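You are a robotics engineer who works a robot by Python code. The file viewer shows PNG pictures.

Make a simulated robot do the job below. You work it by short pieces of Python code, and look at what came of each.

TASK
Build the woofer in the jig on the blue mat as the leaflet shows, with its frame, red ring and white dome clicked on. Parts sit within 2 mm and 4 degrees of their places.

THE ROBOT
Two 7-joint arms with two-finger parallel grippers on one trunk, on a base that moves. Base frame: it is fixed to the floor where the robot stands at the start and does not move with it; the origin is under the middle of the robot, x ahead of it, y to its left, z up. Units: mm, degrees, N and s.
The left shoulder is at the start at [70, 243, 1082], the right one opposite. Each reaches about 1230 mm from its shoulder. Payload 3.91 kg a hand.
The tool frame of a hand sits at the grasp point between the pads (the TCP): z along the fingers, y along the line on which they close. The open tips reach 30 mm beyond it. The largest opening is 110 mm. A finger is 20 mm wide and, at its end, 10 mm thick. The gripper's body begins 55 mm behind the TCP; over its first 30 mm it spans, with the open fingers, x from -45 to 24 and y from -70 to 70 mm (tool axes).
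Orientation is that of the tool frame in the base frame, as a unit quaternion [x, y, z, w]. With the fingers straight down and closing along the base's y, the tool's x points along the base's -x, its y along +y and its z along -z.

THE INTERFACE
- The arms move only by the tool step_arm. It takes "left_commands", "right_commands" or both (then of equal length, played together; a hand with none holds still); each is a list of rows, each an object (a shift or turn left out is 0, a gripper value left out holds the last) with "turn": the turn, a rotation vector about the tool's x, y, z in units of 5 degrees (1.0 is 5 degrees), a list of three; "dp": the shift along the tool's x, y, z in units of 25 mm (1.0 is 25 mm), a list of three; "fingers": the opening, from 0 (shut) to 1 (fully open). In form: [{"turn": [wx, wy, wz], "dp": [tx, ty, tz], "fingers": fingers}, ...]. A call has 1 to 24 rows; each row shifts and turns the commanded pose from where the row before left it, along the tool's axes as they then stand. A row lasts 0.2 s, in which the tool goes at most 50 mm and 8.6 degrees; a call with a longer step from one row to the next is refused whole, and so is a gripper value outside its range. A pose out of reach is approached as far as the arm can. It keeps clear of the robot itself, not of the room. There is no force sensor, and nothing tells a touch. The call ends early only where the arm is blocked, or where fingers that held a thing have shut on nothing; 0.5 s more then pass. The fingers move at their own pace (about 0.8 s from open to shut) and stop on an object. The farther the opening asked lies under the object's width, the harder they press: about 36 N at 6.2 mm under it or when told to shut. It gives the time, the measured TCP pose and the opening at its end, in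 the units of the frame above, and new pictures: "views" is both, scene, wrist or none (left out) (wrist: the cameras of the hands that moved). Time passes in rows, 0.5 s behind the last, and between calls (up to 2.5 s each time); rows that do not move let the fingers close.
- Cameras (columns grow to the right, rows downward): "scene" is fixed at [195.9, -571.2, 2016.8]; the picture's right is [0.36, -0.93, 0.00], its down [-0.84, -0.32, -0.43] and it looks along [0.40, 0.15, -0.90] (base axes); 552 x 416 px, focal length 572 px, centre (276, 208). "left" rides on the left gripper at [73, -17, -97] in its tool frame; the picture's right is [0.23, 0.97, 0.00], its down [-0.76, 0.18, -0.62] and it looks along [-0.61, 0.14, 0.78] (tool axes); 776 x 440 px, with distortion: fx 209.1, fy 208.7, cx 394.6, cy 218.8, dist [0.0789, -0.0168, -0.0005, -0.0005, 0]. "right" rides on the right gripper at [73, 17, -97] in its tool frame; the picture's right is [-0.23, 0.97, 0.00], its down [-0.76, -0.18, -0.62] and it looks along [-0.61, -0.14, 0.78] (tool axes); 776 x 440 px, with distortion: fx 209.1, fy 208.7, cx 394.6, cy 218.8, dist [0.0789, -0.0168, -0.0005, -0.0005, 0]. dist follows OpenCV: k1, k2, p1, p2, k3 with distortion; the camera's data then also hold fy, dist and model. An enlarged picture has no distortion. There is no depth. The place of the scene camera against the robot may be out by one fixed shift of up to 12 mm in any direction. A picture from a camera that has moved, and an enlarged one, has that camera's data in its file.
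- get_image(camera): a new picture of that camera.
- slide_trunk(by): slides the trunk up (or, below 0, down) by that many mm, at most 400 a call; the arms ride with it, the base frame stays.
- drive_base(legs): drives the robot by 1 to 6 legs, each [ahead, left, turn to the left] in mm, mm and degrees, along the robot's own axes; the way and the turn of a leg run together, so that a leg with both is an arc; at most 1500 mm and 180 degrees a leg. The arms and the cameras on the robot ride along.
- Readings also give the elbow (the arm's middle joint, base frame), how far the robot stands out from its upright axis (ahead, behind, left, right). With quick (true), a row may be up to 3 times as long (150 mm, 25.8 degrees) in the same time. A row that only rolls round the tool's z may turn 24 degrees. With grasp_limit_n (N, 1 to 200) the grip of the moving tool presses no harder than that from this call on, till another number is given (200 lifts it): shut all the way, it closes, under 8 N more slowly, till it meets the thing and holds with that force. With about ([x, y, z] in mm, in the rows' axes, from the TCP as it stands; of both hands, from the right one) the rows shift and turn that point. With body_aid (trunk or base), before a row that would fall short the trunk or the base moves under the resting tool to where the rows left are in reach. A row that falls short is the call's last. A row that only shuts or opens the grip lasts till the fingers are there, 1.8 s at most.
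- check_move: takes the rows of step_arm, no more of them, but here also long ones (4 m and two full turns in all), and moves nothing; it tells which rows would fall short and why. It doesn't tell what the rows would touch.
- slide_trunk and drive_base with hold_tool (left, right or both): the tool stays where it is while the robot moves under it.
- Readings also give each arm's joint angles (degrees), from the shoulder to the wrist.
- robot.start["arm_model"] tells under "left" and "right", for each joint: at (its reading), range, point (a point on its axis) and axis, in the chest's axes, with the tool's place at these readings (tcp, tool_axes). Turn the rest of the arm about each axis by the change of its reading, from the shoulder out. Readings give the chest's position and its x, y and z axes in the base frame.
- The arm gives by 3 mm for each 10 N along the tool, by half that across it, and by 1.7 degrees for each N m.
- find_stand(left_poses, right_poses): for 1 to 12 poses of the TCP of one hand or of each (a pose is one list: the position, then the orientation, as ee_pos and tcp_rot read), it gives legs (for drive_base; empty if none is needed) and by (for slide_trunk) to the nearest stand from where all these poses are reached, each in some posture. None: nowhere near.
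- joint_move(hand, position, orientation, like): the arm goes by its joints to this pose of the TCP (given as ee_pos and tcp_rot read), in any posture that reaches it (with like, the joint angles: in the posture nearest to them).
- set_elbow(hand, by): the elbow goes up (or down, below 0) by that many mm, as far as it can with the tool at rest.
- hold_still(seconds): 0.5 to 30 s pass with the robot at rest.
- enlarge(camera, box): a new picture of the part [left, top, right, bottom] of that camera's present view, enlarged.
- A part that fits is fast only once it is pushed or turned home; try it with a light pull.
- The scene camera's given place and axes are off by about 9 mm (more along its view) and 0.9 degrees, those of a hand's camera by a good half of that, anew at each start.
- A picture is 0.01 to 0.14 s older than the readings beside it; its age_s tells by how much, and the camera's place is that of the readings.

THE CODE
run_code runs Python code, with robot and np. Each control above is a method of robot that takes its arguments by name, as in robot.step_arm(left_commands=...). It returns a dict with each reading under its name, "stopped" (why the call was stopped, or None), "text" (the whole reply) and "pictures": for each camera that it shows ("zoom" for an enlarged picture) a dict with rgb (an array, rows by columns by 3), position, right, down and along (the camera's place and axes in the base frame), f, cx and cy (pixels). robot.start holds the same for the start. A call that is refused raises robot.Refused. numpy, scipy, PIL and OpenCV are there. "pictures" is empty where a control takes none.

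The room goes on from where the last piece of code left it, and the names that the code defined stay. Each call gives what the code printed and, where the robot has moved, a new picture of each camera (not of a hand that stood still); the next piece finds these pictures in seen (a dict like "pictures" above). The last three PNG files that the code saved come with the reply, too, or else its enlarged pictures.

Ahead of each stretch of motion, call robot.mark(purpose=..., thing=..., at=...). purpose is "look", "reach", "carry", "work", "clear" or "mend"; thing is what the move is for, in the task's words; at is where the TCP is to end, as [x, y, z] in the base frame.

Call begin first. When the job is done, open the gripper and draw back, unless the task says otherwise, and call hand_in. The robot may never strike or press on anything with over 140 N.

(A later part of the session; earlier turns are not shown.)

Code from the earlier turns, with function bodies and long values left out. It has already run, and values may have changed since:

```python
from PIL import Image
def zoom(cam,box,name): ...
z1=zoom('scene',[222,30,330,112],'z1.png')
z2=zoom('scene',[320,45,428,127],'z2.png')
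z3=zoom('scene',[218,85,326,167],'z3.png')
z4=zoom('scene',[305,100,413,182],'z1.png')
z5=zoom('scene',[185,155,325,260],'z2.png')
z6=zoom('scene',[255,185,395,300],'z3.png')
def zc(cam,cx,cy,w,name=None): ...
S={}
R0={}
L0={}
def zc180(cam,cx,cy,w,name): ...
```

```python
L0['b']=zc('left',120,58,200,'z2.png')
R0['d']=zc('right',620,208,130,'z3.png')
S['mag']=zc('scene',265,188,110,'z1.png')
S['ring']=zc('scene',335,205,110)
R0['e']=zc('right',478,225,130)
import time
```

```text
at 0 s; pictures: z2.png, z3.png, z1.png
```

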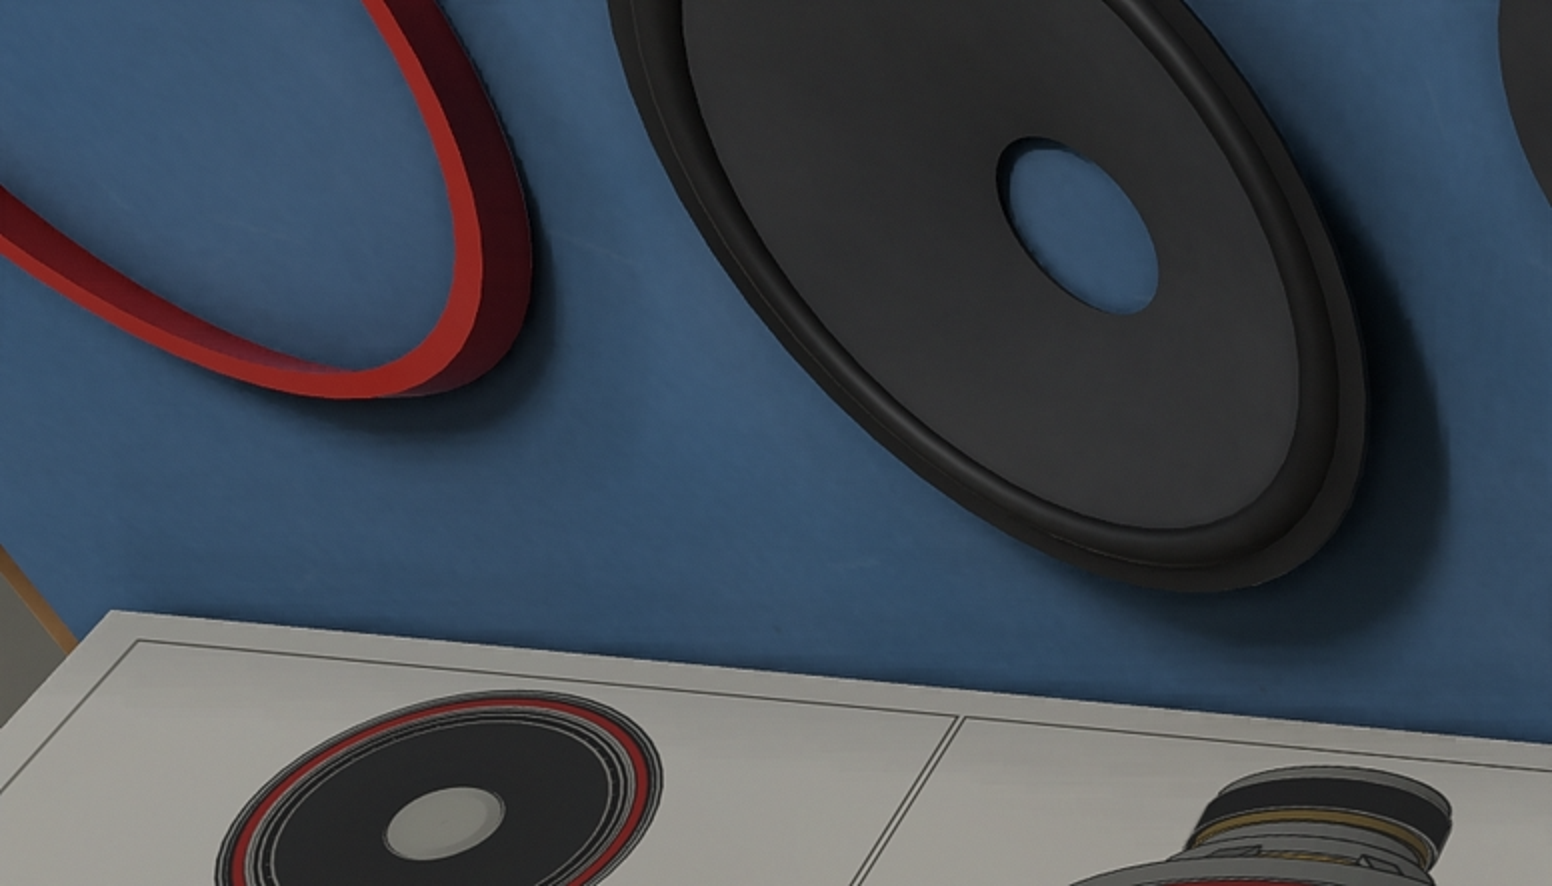

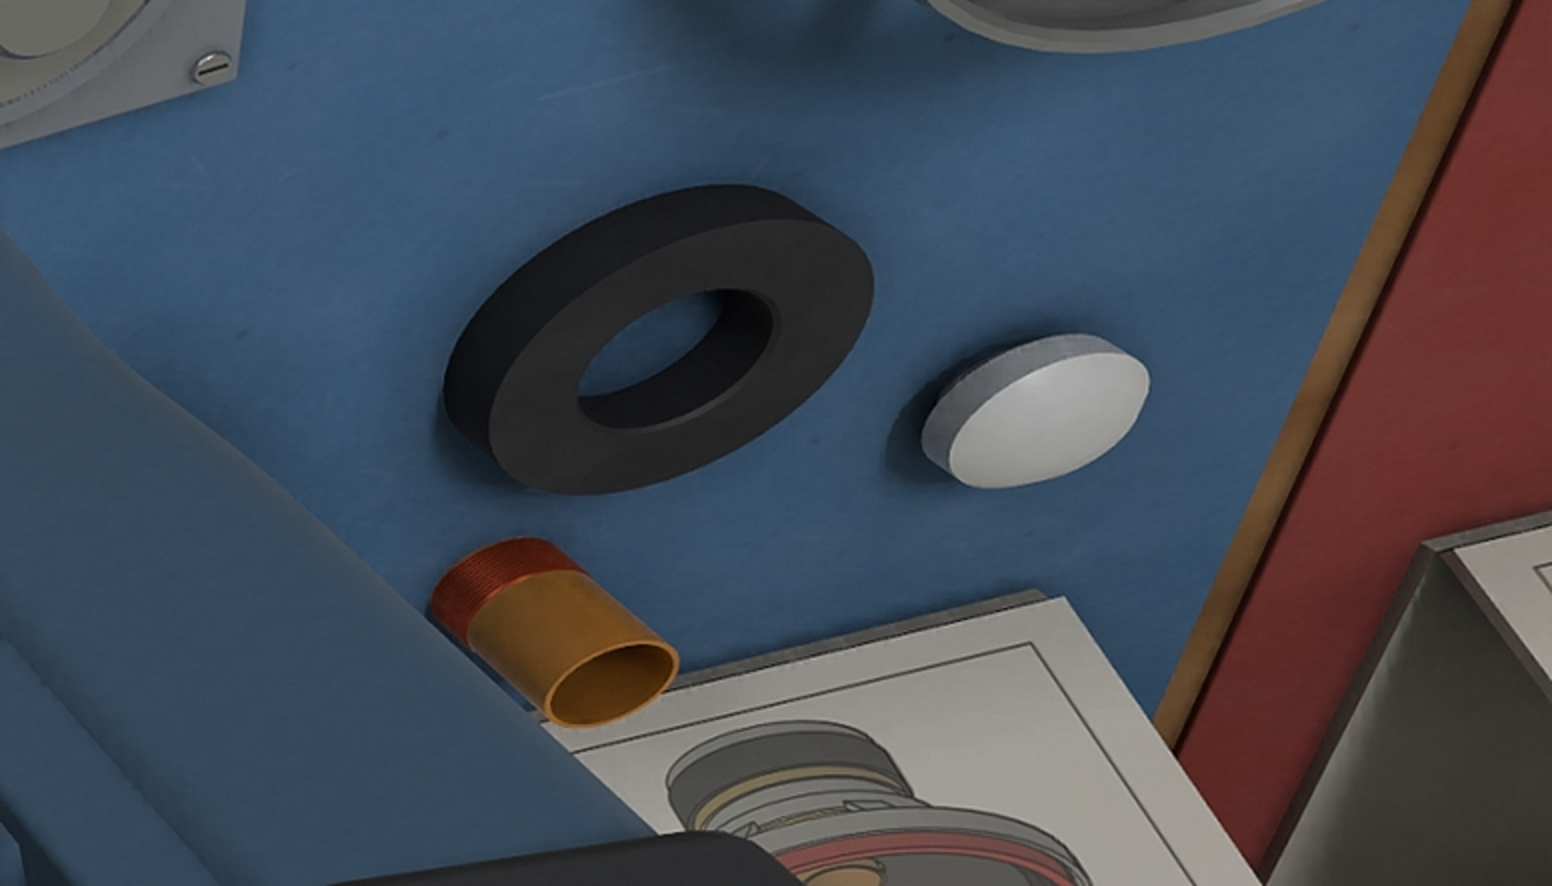

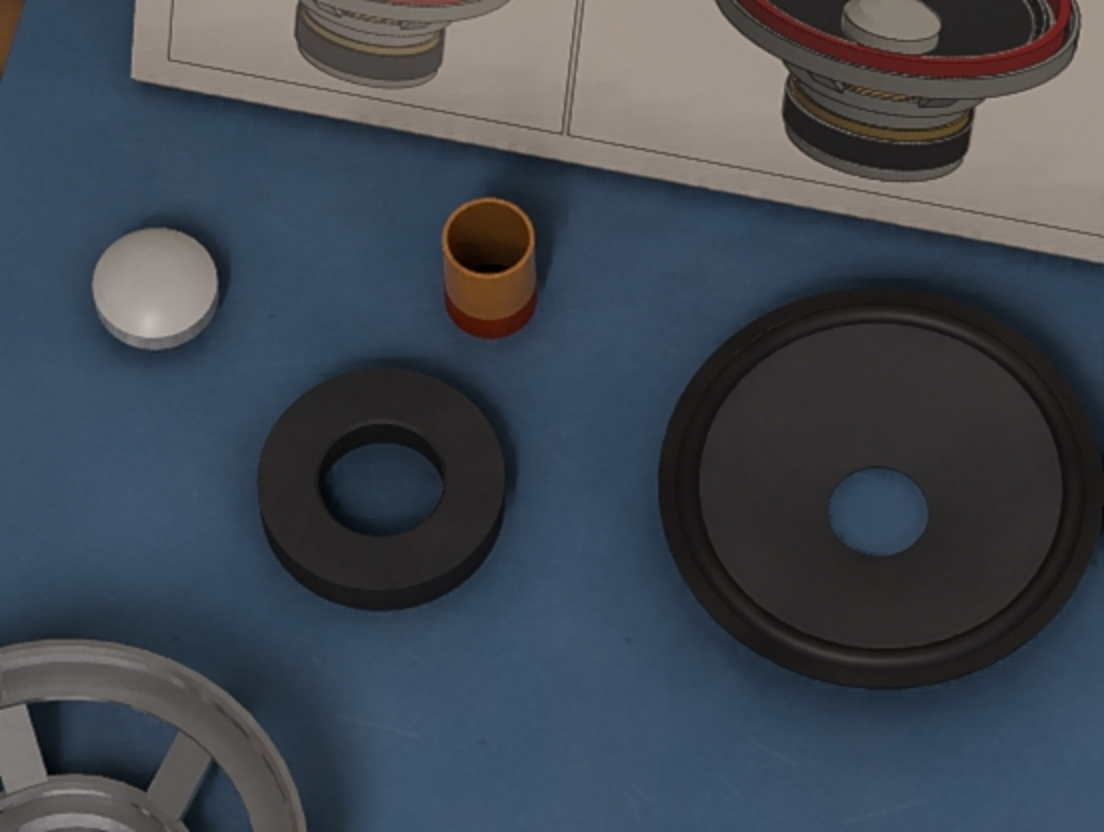

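```python
import cv2
from scipy.spatial.transform import Rotation as Rot
from scipy.optimize import least_squares
from scipy import ndimage
np.set_printoptions(precision=2,suppress=True,linewidth=160)
def ray(p,u,v,s=2):
    u=(u+0.5)/s-0.5; v=(v+0.5)/s-0.5
    d=p['right']*(u-p['cx'])/p['f']+p['down']*(v-p['cy'])/p['f']+p['along']
    return np.array(p['position'],float),d/np.linalg.norm(d)
def tri(rs):
    A=np.zeros((3,3));b=np.zeros(3)
    for o,d in rs:
        M=np.eye(3)-np.outer(d,d);A+=M;b+=M@o
    X=np.linalg.solve(A,b)
    return X,[round(float(np.linalg.norm(np.cross(X-o,d))),1) for o,d in rs]
def onz(p,u,v,z,s=2):
    o,d=ray(p,u,v,s);return o+d*(z-o[2])/d[2]
print(tri([ray(S['jig'],481,641),ray(R0['c'],419,347)]))
print(tri([ray(S['jig'],98,562),ray(R0['c'],931,179)]))
print(tri([ray(S['jig'],182,208),ray(R0['c'],883,585)]))
print('pole',tri([ray(S['jig'],334,384),ray(R0['c'],726,527)]))
print('coil',tri([ray(S['mag'],489,235),ray(R0['d'],612,684),ray(L0['a'],521,688)]),tri([ray(R0['d'],612,684),ray(L0['a'],521,688)]))
print('mag',tri([ray(S['mag'],382,479),ray(R0['d'],679,361),ray(L0['a'],548,150)]))
print('spot',tri([ray(S['mag'],271,316),ray(R0['d'],815,440),ray(L0['a'],953,578)]),tri([ray(R0['d'],815,440),ray(L0['a'],953,578)]))
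print('leaf',tri([ray(S['mag'],132,78),ray(R0['d'],1063,598),ray(L0['l1'],1551-42,885-566)]))
print('spider',tri([ray(S['spider'],717,575),ray(R0['a'],371,376)]))
```

```text
(array([ 621.44, -463.2 ,  750.38]), [2.2, 2.2])
(array([ 607.6 , -388.18,  756.14]), [1.6, 1.6])
(array([ 683.54, -378.  ,  758.15]), [3.2, 3.2])
pole (array([ 651.8 , -421.58,  777.88]), [2.9, 2.9])
coil (array([ 802.32, -307.2 ,  817.67]), [12.2, 8.8, 5.9]) (array([ 801.49, -315.61,  813.86]), [0.3, 0.3])
mag (array([ 742.11, -302.84,  798.64]), [11.6, 8.4, 5.6])
spot (array([ 779.57, -258.91,  785.69]), [12.4, 8.3, 6.3]) (array([ 778.94, -266.93,  782.15]), [0.4, 0.4])
leaf (array([ 827.19, -203.03,  790.42]), [12.9, 7.8, 6.8])
spider (array([ 658.14, -605.57,  752.85]), [5.6, 5.6])
at 0 s; pictures: none, as the robot has not moved
```

```python
CAL={'scene':np.zeros(6),'right':np.zeros(6),'left':np.zeros(6)}  # t(mm), rotvec(deg) in camera frame
PERR={}
for d,c in((S,'scene'),(R0,'right'),(L0,'left')):
    for p in d.values(): p['cam']=c; p['pid']=c+'0'
for p in (z1,z2,z3,z4,z5,z6): p['cam']='scene'; p['pid']='scene0'
def campose(p,cal=None,perr=None):
    cal=cal or CAL; perr=PERR if perr is None else perr
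    if '_R' not in p:
        R=np.array([p['right'],p['down'],p['along']]).T
        U,_,Vt=np.linalg.svd(R); p['_R']=U@Vt
    R=p['_R']; e=cal[p['cam']]
    o=np.array(p['position'])+R@e[:3]; R=R@Rot.from_rotvec(np.radians(e[3:])).as_matrix()
    if p['pid'] in perr:
        q=perr[p['pid']]; dR=Rot.from_rotvec(np.radians(q[3:])).as_matrix()
        c=p.get('tcp',o); o=c+dR@(o-c)+q[:3]; R=dR@R
    return o,R
def proj(p,X,cal=None,perr=None):
    o,R=campose(p,cal,perr); Y=(np.atleast_2d(X)-o)@R
    return np.c_[p['cx']+p['f']*Y[:,0]/Y[:,2]-0.5,p['cy']+p['f']*Y[:,1]/Y[:,2]-0.5]
def rays(p,uv,cal=None,perr=None):
    o,R=campose(p,cal,perr); uv=np.atleast_2d(uv)
    d=np.c_[(uv[:,0]+.5-p['cx'])/p['f'],(uv[:,1]+.5-p['cy'])/p['f'],np.ones(len(uv))]@R.T
    return o,d/np.linalg.norm(d,axis=1)[:,None]
def h2(u,v): return np.array([(u+.5)/2-.5,(v+.5)/2-.5])
def ray(p,u,v):
    o,d=rays(p,h2(u,v));return o,d[0]
def onz(p,u,v,z):
    o,d=ray(p,u,v);return o+d*(z-o[2])/d[2]
obs={
 's_nr':('scr',[(S['jig'],481,641),(R0['c'],419,347)]),
 's_nl':('scr',[(S['jig'],98,562),(R0['c'],931,180)]),
 's_fl':('scr',[(S['jig'],182,208),(R0['c'],885,586)]),
 'pole':(None,[(S['jig'],334,384),(R0['c'],726,527)]),
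 'coil':(None,[(S['mag'],489,235),(R0['d'],612,684),(L0['a'],521,688)]),
 'mag':(None,[(S['mag'],382,479),(R0['d'],679,361),(L0['a'],550,154)]),
 'spot':('mat',[(S['mag'],271,316),(R0['d'],815,440),(L0['a'],953,578)]),
 'spot2':('mat',[(S['spider'],903,255),(R0['a'],311,636)]),
 'spot3':('mat',[(S['spider'],965,447),(R0['a'],208,544)]),
 'spot4':('mat',[(S['mag'],628,640),(R0['d'],241,334)]),
 'leaf':(None,[(S['mag'],132,78),(R0['d'],1063,598),(L0['l1'],1551-42,885-566)]),
 'leaf2':(None,[(S['mag'],168,60),(R0['d'],1031,643),(L0['l1'],1551-94,885-544)]),
 'leaf3':(None,[(S['mag'],563,133),(L0['l1'],1551-612,885-592)]),
 'spider':(None,[(S['spider'],717,575),(R0['a'],371,376)]),
}
names=list(obs)
X0=np.array([tri([ray(*o) for o in obs[n][1]])[0] for n in names])
SIG={'scene':np.array([9,9,12,.6,.6,.6]),'right':np.array([3,3,4,.33,.33,.33]),'left':np.array([3,3,4,.33,.33,.33])}
def res(x):
    cal={'scene':x[:6],'right':x[6:12],'left':x[12:18]}; zz={'mat':x[18],'scr':x[19]}; X=x[20:].reshape(-1,3)
    r=[cal[c]/SIG[c] for c in cal]
    for n,P in zip(names,X):
        for p,u,v in obs[n][1]: r.append((proj(p,P,cal)[0]-h2(u,v))/0.7)
        if obs[n][0]: r.append([(P[2]-zz[obs[n][0]])/0.1])
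    return np.concatenate(r)
s=least_squares(res,np.r_[np.zeros(18),780,785,X0.ravel()])
print(s.cost,s.x[:18].reshape(3,6),s.x[18:20])
for n,P in zip(names,s.x[20:].reshape(-1,3)): print(n,P)
print(s.fun[18:])
CAL={'scene':s.x[:6].copy(),'right':s.x[6:12].copy(),'left':s.x[12:18].copy()}
print(np.sqrt(np.diag(np.linalg.inv(s.jac.T@s.jac)))[:26])
```

```text
6.639960865549854 [[ 3.43  6.72  1.63 -0.06  0.5   0.32]
 [ 0.45 -0.04 -1.68  0.02  0.16  0.12]
 [-0.22  0.53  1.45  0.14  0.16 -0.16]] [785.18 790.76]
s_nr [ 602.31 -481.73  790.76]
s_nl [ 592.01 -409.05  790.76]
s_fl [ 665.07 -398.56  790.77]
pole [ 633.81 -440.69  810.86]
coil [ 801.88 -313.04  816.39]
mag [ 741.79 -308.45  797.52]
spot [ 778.99 -264.71  785.18]
spot2 [ 712.1  -631.17  785.18]
spot3 [ 678.96 -652.88  785.18]
spot4 [ 728.18 -376.02  785.18]
leaf [ 826.35 -208.95  790.7 ]
leaf2 [ 831.04 -217.25  796.72]
leaf3 [ 845.33 -315.43  797.34]
spider [ 633.13 -615.81  799.26]
[-0.25  0.39 -0.    0.4  -0.02  0.26 -0.1   0.14 -0.12 -0.03  0.15 -0.42 -0.09 -0.44  0.05  0.19 -0.18  0.05 -0.19 -0.43  1.95  0.19  0.59 -0.14  0.68 -0.91
 -0.17 -0.42  0.31 -0.07 -0.14  0.14  0.37  0.    0.59  0.28 -0.19 -0.02  0.22  0.02  0.26 -0.1  -0.01 -0.01 -0.26 -0.18 -0.33  0.03 -0.08  0.11 -0.01  0.11
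 -0.01 -0.01 -0.71  0.05 -0.71 -0.38  0.09  0.51 -0.54  0.1  -0.28  0.14 -0.23  0.25 -0.39  0.16 -0.33 -0.08  0.03 -0.06  0.07]
[6.11 6.42 6.22 0.28 0.28 0.23 2.77 2.49 2.95 0.23 0.18 0.19 2.72 2.62 3.22 0.3  0.3  0.22 4.4  4.19 2.88 2.42 4.19 2.85 2.46 4.19]
at 0 s; pictures: none, as the robot has not moved
```

```python
def circ(c,th): return np.c_[c[0]+c[3]*np.cos(th),c[1]+c[3]*np.sin(th),np.full(len(th),c[2])]
def cres(p,uv,c,cal=None,perr=None):
    # signed pixel distance of points to projected horizontal circle
    o,d=rays(p,uv,cal,perr); P=o+d*((c[2]-o[2])/d[:,2])[:,None]
    th=np.arctan2(P[:,1]-c[1],P[:,0]-c[0])
    a=proj(p,circ(c,th),cal,perr); b=proj(p,circ(c,th+1e-3),cal,perr); t=b-a; t/=np.linalg.norm(t,axis=1)[:,None]
    return (uv-a)[:,0]*t[:,1]-(uv-a)[:,1]*t[:,0]
def edges(p,c,w=3,arc=None,n=120,thr=2.0):
    # arc: None, 'near','far' (relative to the camera), or (deg0,deg1) world angles
    o,R=campose(p); a0=np.arctan2(o[1]-c[1],o[0]-c[0])
    if arc is None: th=np.linspace(0,2*np.pi,n,endpoint=False)
    elif arc=='near': th=a0+np.radians(np.linspace(-60,60,n//3))
    elif arc=='far': th=a0+np.pi+np.radians(np.linspace(-55,55,n//3))
    else: th=np.radians(np.linspace(arc[0],arc[1],max(6,int(n*(arc[1]-arc[0])/360))))
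    a=proj(p,circ(c,th)); b=proj(p,circ(c,th+1e-3)); t=b-a; t/=np.linalg.norm(t,axis=1)[:,None]; nn=np.c_[t[:,1],-t[:,0]]
    return edge_along(p,a,nn,w,thr)
def edge_along(p,a,nn,w,thr):
    if '_g' not in p: p['_g']=cv2.GaussianBlur(p['rgb'].astype(np.float32),(0,0),0.7)
    H,W=p['rgb'].shape[:2]; ss=np.arange(-w,w+.01,.25); out=[]
    for A,N in zip(a,nn):
        if not(w+3<A[0]<W-w-4 and w+3<A[1]<H-w-4): continue
        T=np.array([-N[1],N[0]]); pr=0
        for k in(-1.5,0,1.5):
            q=A+k*T+ss[:,None]*N
            pr=pr+cv2.remap(p['_g'],q[:,0].astype(np.float32)[None],q[:,1].astype(np.float32)[None],cv2.INTER_LINEAR)[0]/3
        g=np.linalg.norm(ndimage.gaussian_filter1d(pr,2,axis=0,order=1,mode='nearest'),axis=1)*4
        i=int(np.argmax(g))
        if i<2 or i>len(ss)-3 or g[i]<thr: continue
        dd=0.5*(g[i-1]-g[i+1])/(g[i-1]-2*g[i]+g[i+1]-1e-9)
        out.append(A+(ss[i]+dd*.25)*N)
    return np.array(out).reshape(-1,2)
def overlay(p,cs,name=None,s=2,pts=None,crop=None):
    im=cv2.resize(p['rgb'],None,fx=s,fy=s,interpolation=cv2.INTER_CUBIC)
    im=(255*(im/255.)**0.7).astype(np.uint8)
    cols=[(0,255,0),(255,0,255),(255,255,0),(0,255,255),(255,60,60),(255,255,255)]
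    for k,c in enumerate(cs):
        for u in (proj(p,circ(c,np.linspace(0,2*np.pi,90,endpoint=False)))+.5)*s-.5:
            if abs(u).max()<1e4: cv2.circle(im,(int(round(u[0]*8)),int(round(u[1]*8))),8,cols[k%6],-1,cv2.LINE_AA,3)
    if pts is not None:
        for u in (proj(p,pts)+.5)*s-.5:
            if abs(u).max()<1e4: cv2.circle(im,(int(round(u[0])),int(round(u[1]))),3,(255,0,0),-1)
    if crop: im=im[crop[1]:crop[3],crop[0]:crop[2]]
    if name: Image.fromarray(im).save(name)
    return im
def fitman(items,xy0):
    # items: list of (z0,r0,[(p,[(u,v)..])..]) coaxial circles from hand-picked points in 2x pictures
    def f(x):
        r=[]
        for k,(z0,r0,vs) in enumerate(items):
            for p,pts in vs: r.append(cres(p,np.array([h2(*q) for q in pts]),[x[0],x[1],x[2+2*k],x[3+2*k]]))
            r.append([(x[2+2*k]-z0)*0.01])
        return np.concatenate(r)
    s=least_squares(f,np.r_[xy0,np.ravel([i[:2] for i in items])],loss='soft_l1')
    cs=[np.r_[s.x[:2],s.x[2+2*k:4+2*k]] for k in range(len(items))]
    print('xy',s.x[:2],'rms',np.sqrt(np.mean(s.fun**2)).round(2),[(round(c[2]-785.2,1),round(c[3],2)) for c in cs])
    return cs
M={}
M['frame']=fitman([
 (820,56,[(S['frame'],[(203,455),(500,179),(801,450),(500,731),(300,252),(715,262)]),(R0['b'],[(465,540),(640,676),(1310,125),(1160,5),(800,134),(1000,545)])]),
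 (812,44,[(S['frame'],[(269,465),(510,251),(742,460),(505,684)]),(R0['b'],[(514,500),(640,602),(1173,180),(1040,79)])]),
 (788,14,[(S['frame'],[(442,520),(520,450),(596,520),(518,594)]),(R0['b'],[(771,250),(720,219),(620,385)])]),
 (798,24,[(S['frame'],[(386,510),(515,388),(643,510),(515,627)]),(R0['b'],[(886,220),(815,173),(600,452)])]),
 (803,33,[(S['frame'],[(341,500),(515,340),(685,490)]),(R0['b'],[(968,205),(620,500),(880,137)])]),
 (810,56,[(S['frame'],[(500,746)]),(R0['b'],[(429,530),(800,98),(600,232)])]),
],[590,-285])
M['mag']=fitman([
 (797,29,[(S['mag'],[(258,480),(383,368),(505,480),(383,591)]),(R0['d'],[(490,430),(580,494),(874,290),(785,219)]),(L0['a'],[(301,30),(640,440),(790,260),(400,295)])]),
 (785,29,[(S['mag'],[(383,610)]),(R0['d'],[(444,395),(730,184),(580,228)]),(L0['a'],[(827,240),(785,90)])]),
 (797,15,[(S['mag'],[(317,480),(383,420),(447,480),(383,538)]),(R0['d'],[(577,400),(780,320),(735,288),(625,433)]),(L0['a'],[(419,90),(612,305),(679,215)])]),
],[742,-308])
M['coil']=fitman([
 (816,11,[(S['mag'],[(443,236),(489,197),(535,236),(489,276)]),(R0['d'],[(544,704),(680,663),(640,641),(582,727)]),(L0['a'],[(436,655),(490,596),(606,715),(553,781)])]),
 (785,11,[(S['mag'],[(491,337),(446,300),(537,298)]),(R0['d'],[(429,605),(525,537),(470,555)]),(L0['a'],[(708,695),(600,579),(670,617)])]),
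],[802,-313])
M['dome']=fitman([
 (795,15,[(S['mag'],[(93,285),(218,282),(155,338)]),(R0['d'],[(947,455),(1150,382),(1105,351),(1020,376)]),(L0['a'],[(1218,605),(1137,701),(1004,545),(1088,447),(1180,498)])]),
 (790,15,[(S['mag'],[(155,349)]),(R0['d'],[(921,435),(1080,334),(1000,356)]),(L0['a'],[(1230,595),(1190,492)])]),
],[775,-235])
M['cone']=fitman([
 (805,52,[(S['mag'],[(659,485),(880,286),(885,688),(1040,347),(730,630)]),(L0['b'],[(608,10),(1200,592),(1367,400),(800,362),(1270,125)])]),
 (787,12,[(S['mag'],[(829,511),(879,466),(929,511),(879,556)]),(L0['b'],[(996,180),(1035,137),(1159,270),(1123,315)])]),
 (805,42,[(S['mag'],[(700,485),(880,323),(1062,487),(882,649)]),(L0['b'],[(683,20),(1170,528),(1299,385),(900,372)])]),
],[785,-428])
Image.fromarray(cv2.resize(S['ring']['rgb'],None,fx=2,fy=2,interpolation=cv2.INTER_CUBIC)).save('z1.png')
Image.fromarray(cv2.resize(R0['e']['rgb'],None,fx=2,fy=2,interpolation=cv2.INTER_CUBIC)).save('z2.png')
overlay(R0['b'],M['frame'],'z3.png');
```

```text
xy [ 614.03 -282.42] rms 1.25 [(np.float64(39.6), np.float64(56.06)), (np.float64(33.3), np.float64(44.48)), (np.float64(3.5), np.float64(14.85)), (np.float64(11.7), np.float64(24.65)), (np.float64(16.2), np.float64(32.3)), (np.float64(32.6), np.float64(56.63))]
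xy [ 742.04 -308.45] rms 0.62 [(np.float64(12.2), np.float64(29.45)), (np.float64(0.6), np.float64(29.37)), (np.float64(12.2), np.float64(15.5))]
xy [ 802.12 -313.07] rms 0.47 [(np.float64(31.0), np.float64(10.96)), (np.float64(0.6), np.float64(11.08))]
xy [ 771.99 -238.  ] rms 0.4 [(np.float64(11.7), np.float64(15.07)), (np.float64(6.6), np.float64(15.47))]
xy [ 780.14 -420.71] rms 1.97 [(np.float64(16.9), np.float64(52.95)), (np.float64(2.5), np.float64(11.96)), (np.float64(17.1), np.float64(42.84))]
at 0 s; pictures: z1.png, z2.png, z3.png
```

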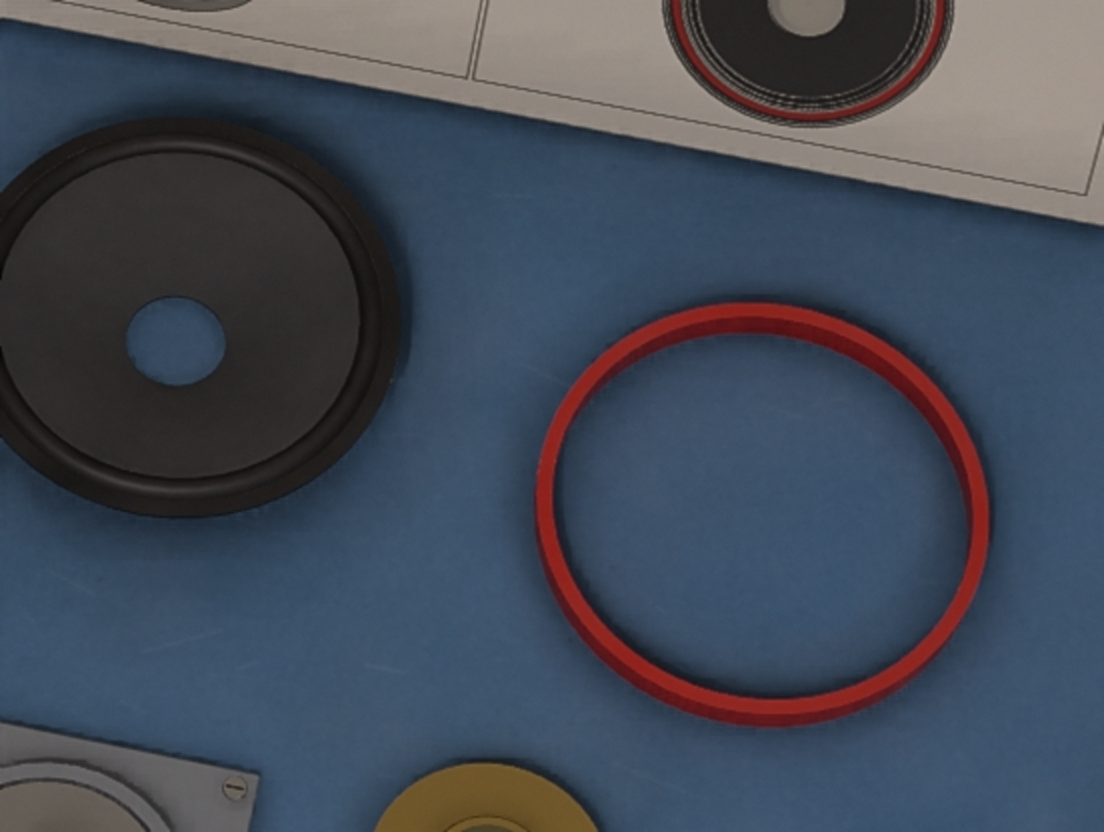

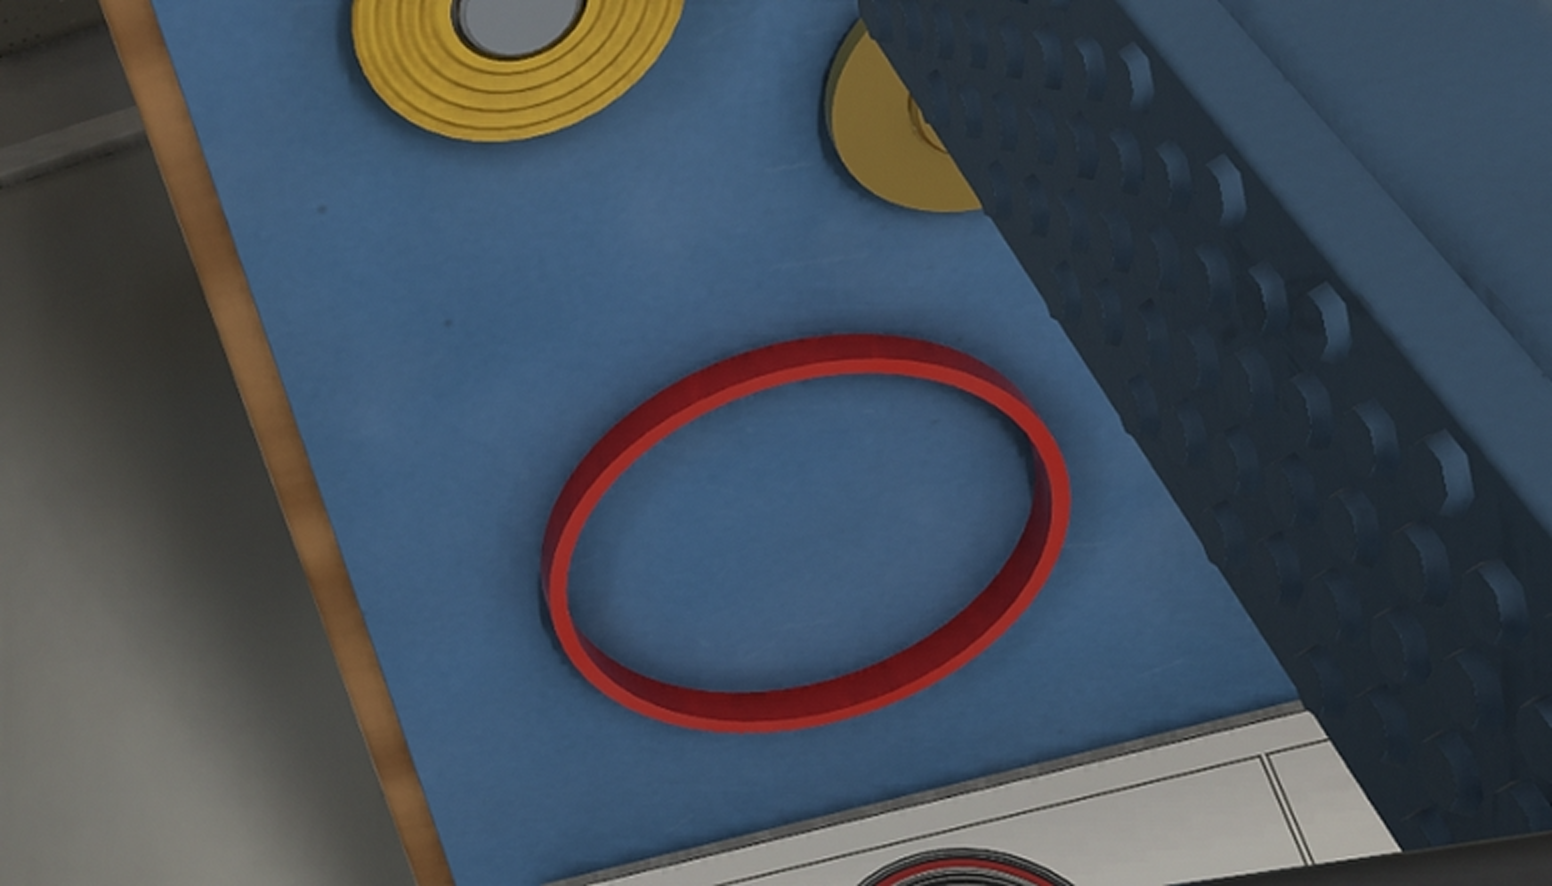

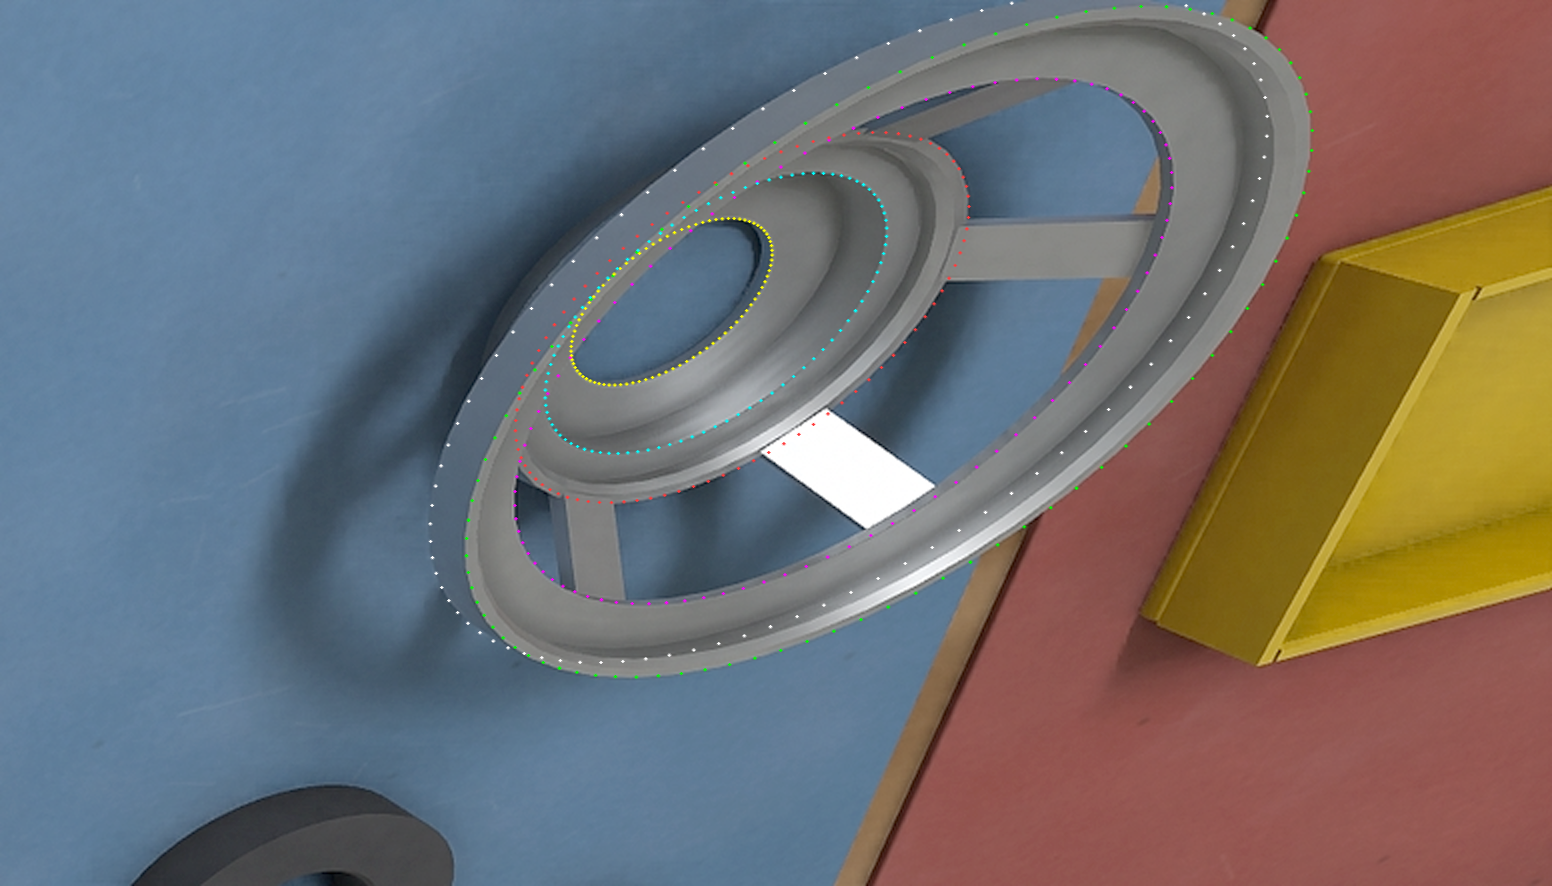

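```python
M['ring']=fitman([
 (794,53,[(S['ring'],[(536,500),(755,302),(989,515),(768,714)]),(R0['e'],[(550,585),(755,733),(1070,495),(875,359)]),(L0['b'],[(483,260),(345,399),(390,5),(5,252)])]),
 (794,49,[(S['ring'],[(553,500),(755,317),(973,515),(768,700)]),(R0['e'],[(567,585),(755,721),(1051,495),(875,374)]),(L0['b'],[(455,255),(345,372),(366,5)])]),
 (785,53,[(S['ring'],[(768,728)]),(R0['e'],[(865,334),(680,380)]),(L0['b'],[(531,255),(442,5)])]),
],[750,-570])
M['spider']=fitman([
 (799,29,[(S['spider'],[(561,570),(712,428),(873,585),(722,725)]),(R0['a'],[(233,395),(345,489),(508,345),(395,252)])]),
 (799,11.5,[(S['spider'],[(654,573),(716,516),(780,578),(719,636)]),(R0['a'],[(314,383),(361,422),(426,365),(380,326)])]),
],[633,-616])
M['plate']=fitman([
 (792,28,[(S['spider'],[(209,243),(352,111),(502,252),(358,386)]),(R0['e'],[(832,115),(945,212),(860,32),(870,187)])]),
 (796,12,[(S['spider'],[(297,240),(355,185),(417,243),(357,299)])]),
 (792,14,[(S['spider'],[(281,247),(431,250),(357,318)]),(R0['e'],[(909,108),(940,151)])]),
],[660,-538])
M['jig']=fitman([
 (795,33,[(S['jig'],[(158,415),(333,253),(503,418),(329,580)]),(R0['c'],[(456,545),(760,284),(893,400),(600,657)])]),
 (795,28,[(S['jig'],[(184,415),(333,278),(477,418),(329,555)]),(R0['c'],[(490,540),(748,315),(862,412),(600,633)])]),
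 (811,9,[(S['jig'],[(290,384),(334,342),(378,384),(334,425)]),(R0['c'],[(668,535),(742,478),(784,510),(708,573)])]),
],[634,-441])
R0['f1']=zc('right',520,200,130,'z1.png')
R0['f2']=zc('right',295,235,130,'z2.png')
for k in('f1','f2'): R0[k]['cam']='right';R0[k]['pid']='right0'
overlay(R0['c'],M['jig'],'z3.png');
```

```text
xy [ 783.83 -564.35] rms 0.85 [(np.float64(10.1), np.float64(52.96)), (np.float64(9.9), np.float64(49.14)), (np.float64(2.0), np.float64(52.91))]
xy [ 633.38 -615.87] rms 0.16 [(np.float64(13.3), np.float64(28.86)), (np.float64(13.1), np.float64(11.69))]
xy [ 674.   -532.68] rms 0.57 [(np.float64(7.1), np.float64(27.87)), (np.float64(10.3), np.float64(11.47)), (np.float64(8.4), np.float64(14.46))]
xy [ 633.67 -440.41] rms 0.54 [(np.float64(9.2), np.float64(32.79)), (np.float64(9.7), np.float64(27.87)), (np.float64(25.4), np.float64(8.33))]
at 0 s; pictures: z1.png, z2.png, z3.png
```

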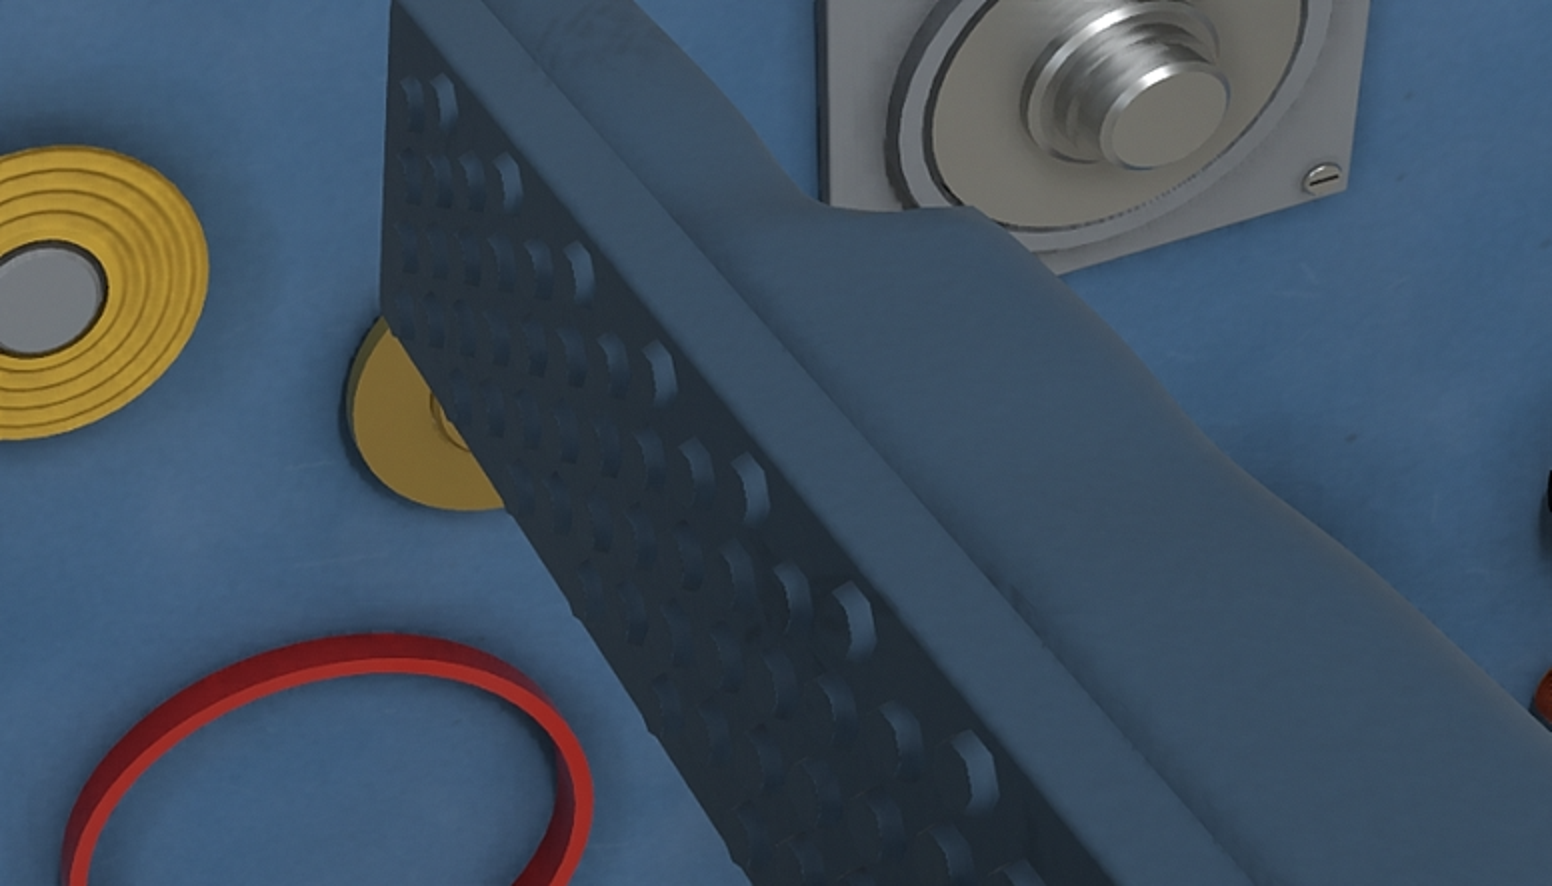

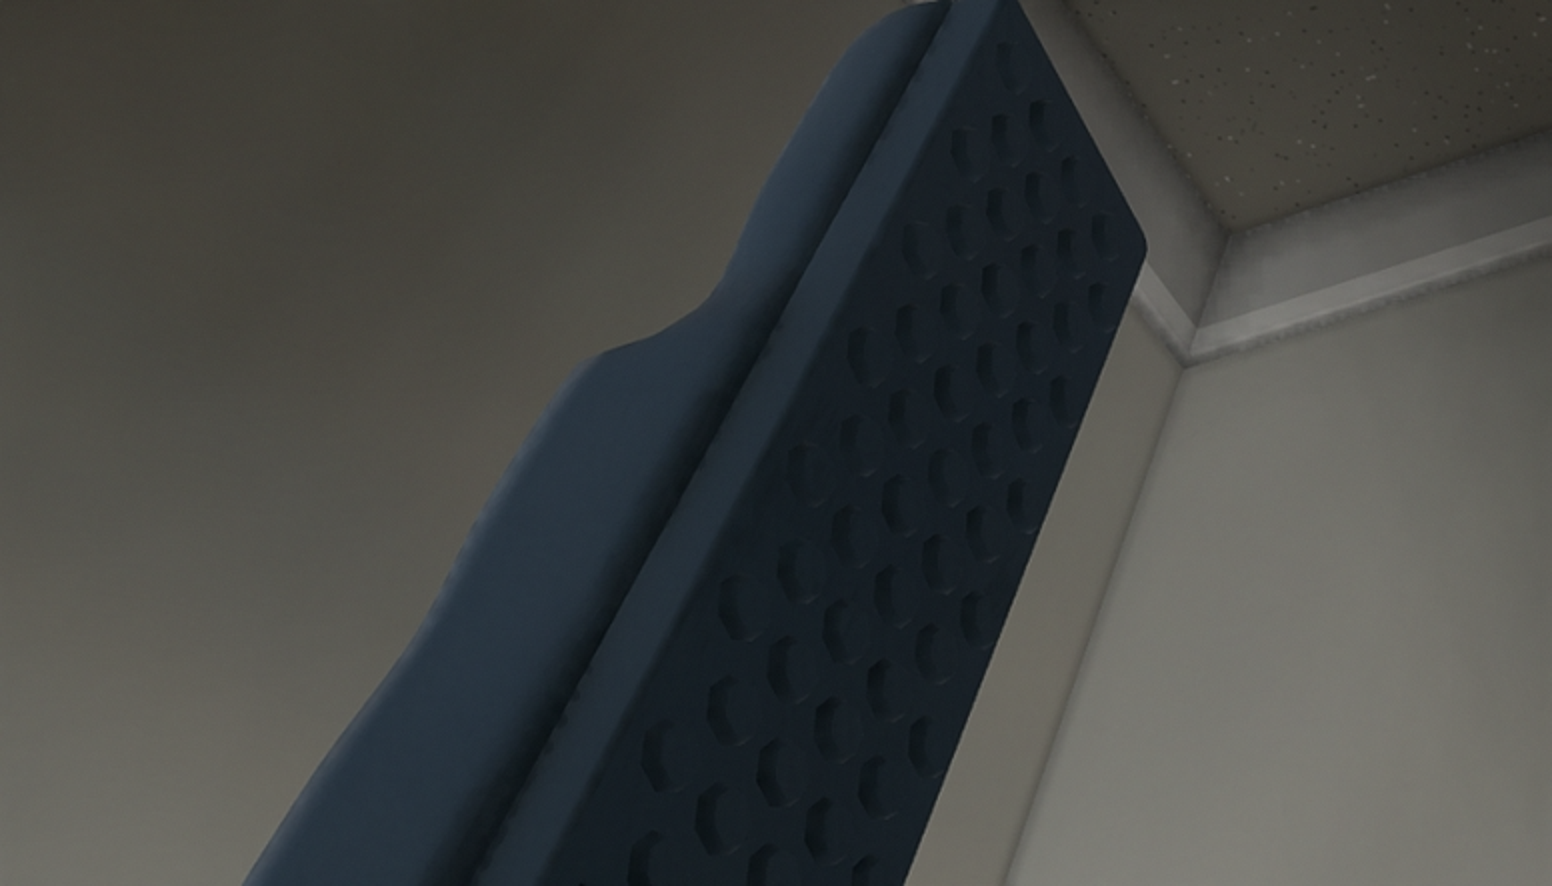

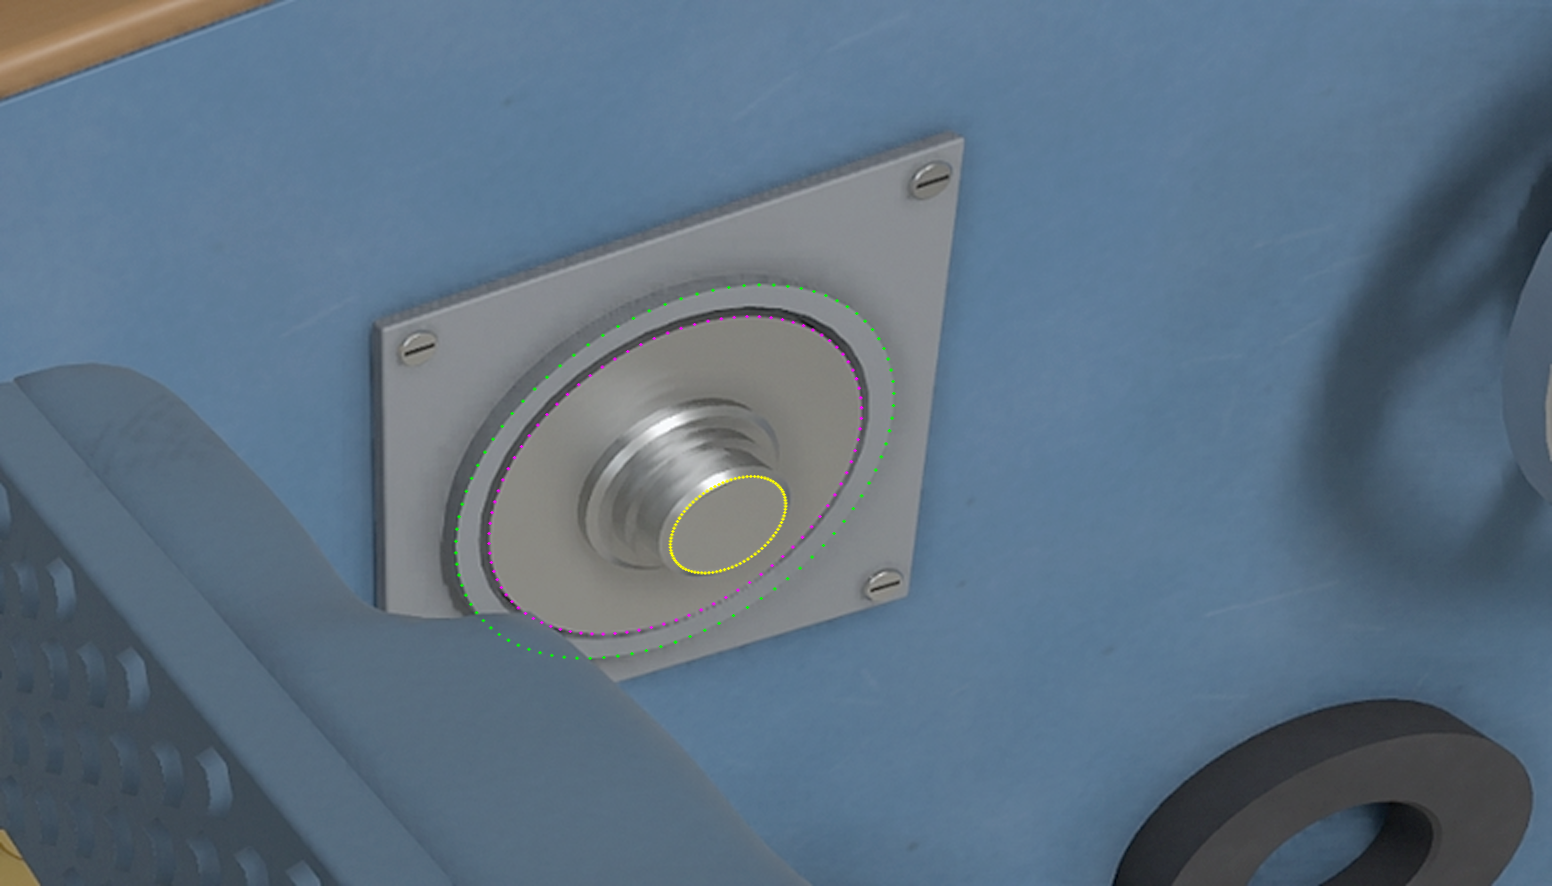

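```python
st=robot.start
def pose(r,h='right'): return np.array(r[h+'_ee_pos'],float),Rot.from_quat(r[h+'_tcp_rot']).as_matrix()
P0,Rt0=pose(st)
R0['f2']=zc('right',295,225,130,'z1.png'); R0['f2']['cam']='right';R0['f2']['pid']='right0'
def in_tool_y(p,u,v,y,P,R):
    o,d=ray(p,u,v); o=R.T@(o-P); d=R.T@d; return o+d*(y-o[1])/d[1]
print(in_tool_y(R0['a'],655,124,55,P0,Rt0),in_tool_y(R0['a'],646,384,55,P0,Rt0),in_tool_y(R0['a'],975,885,55,P0,Rt0))
print(np.array(R0['a']['_R']).T@Rt0, Rt0.T@(R0['a']['position']-P0))
# leaflet top corners: scene + right cam
R0['g']=zc('right',700,345,150,'z2.png'); R0['g']['cam']='right';R0['g']['pid']='right0'
L0['g']=zc('left',100,280,200,'z3.png'); L0['g']['cam']='left';L0['g']['pid']='left0'
r=robot.get_image(camera='right'); print(r['text'])
```

```text
[17.18 55.   11.81] [-0.04 55.   11.82] [  0.02  55.   -31.86]
[[-0.23  0.97 -0.  ]
 [-0.76 -0.18 -0.62]
 [-0.61 -0.14  0.78]] [ 73.73  16.76 -95.89]
taken
at 0 s; pictures: z1.png, z2.png, z3.png
```

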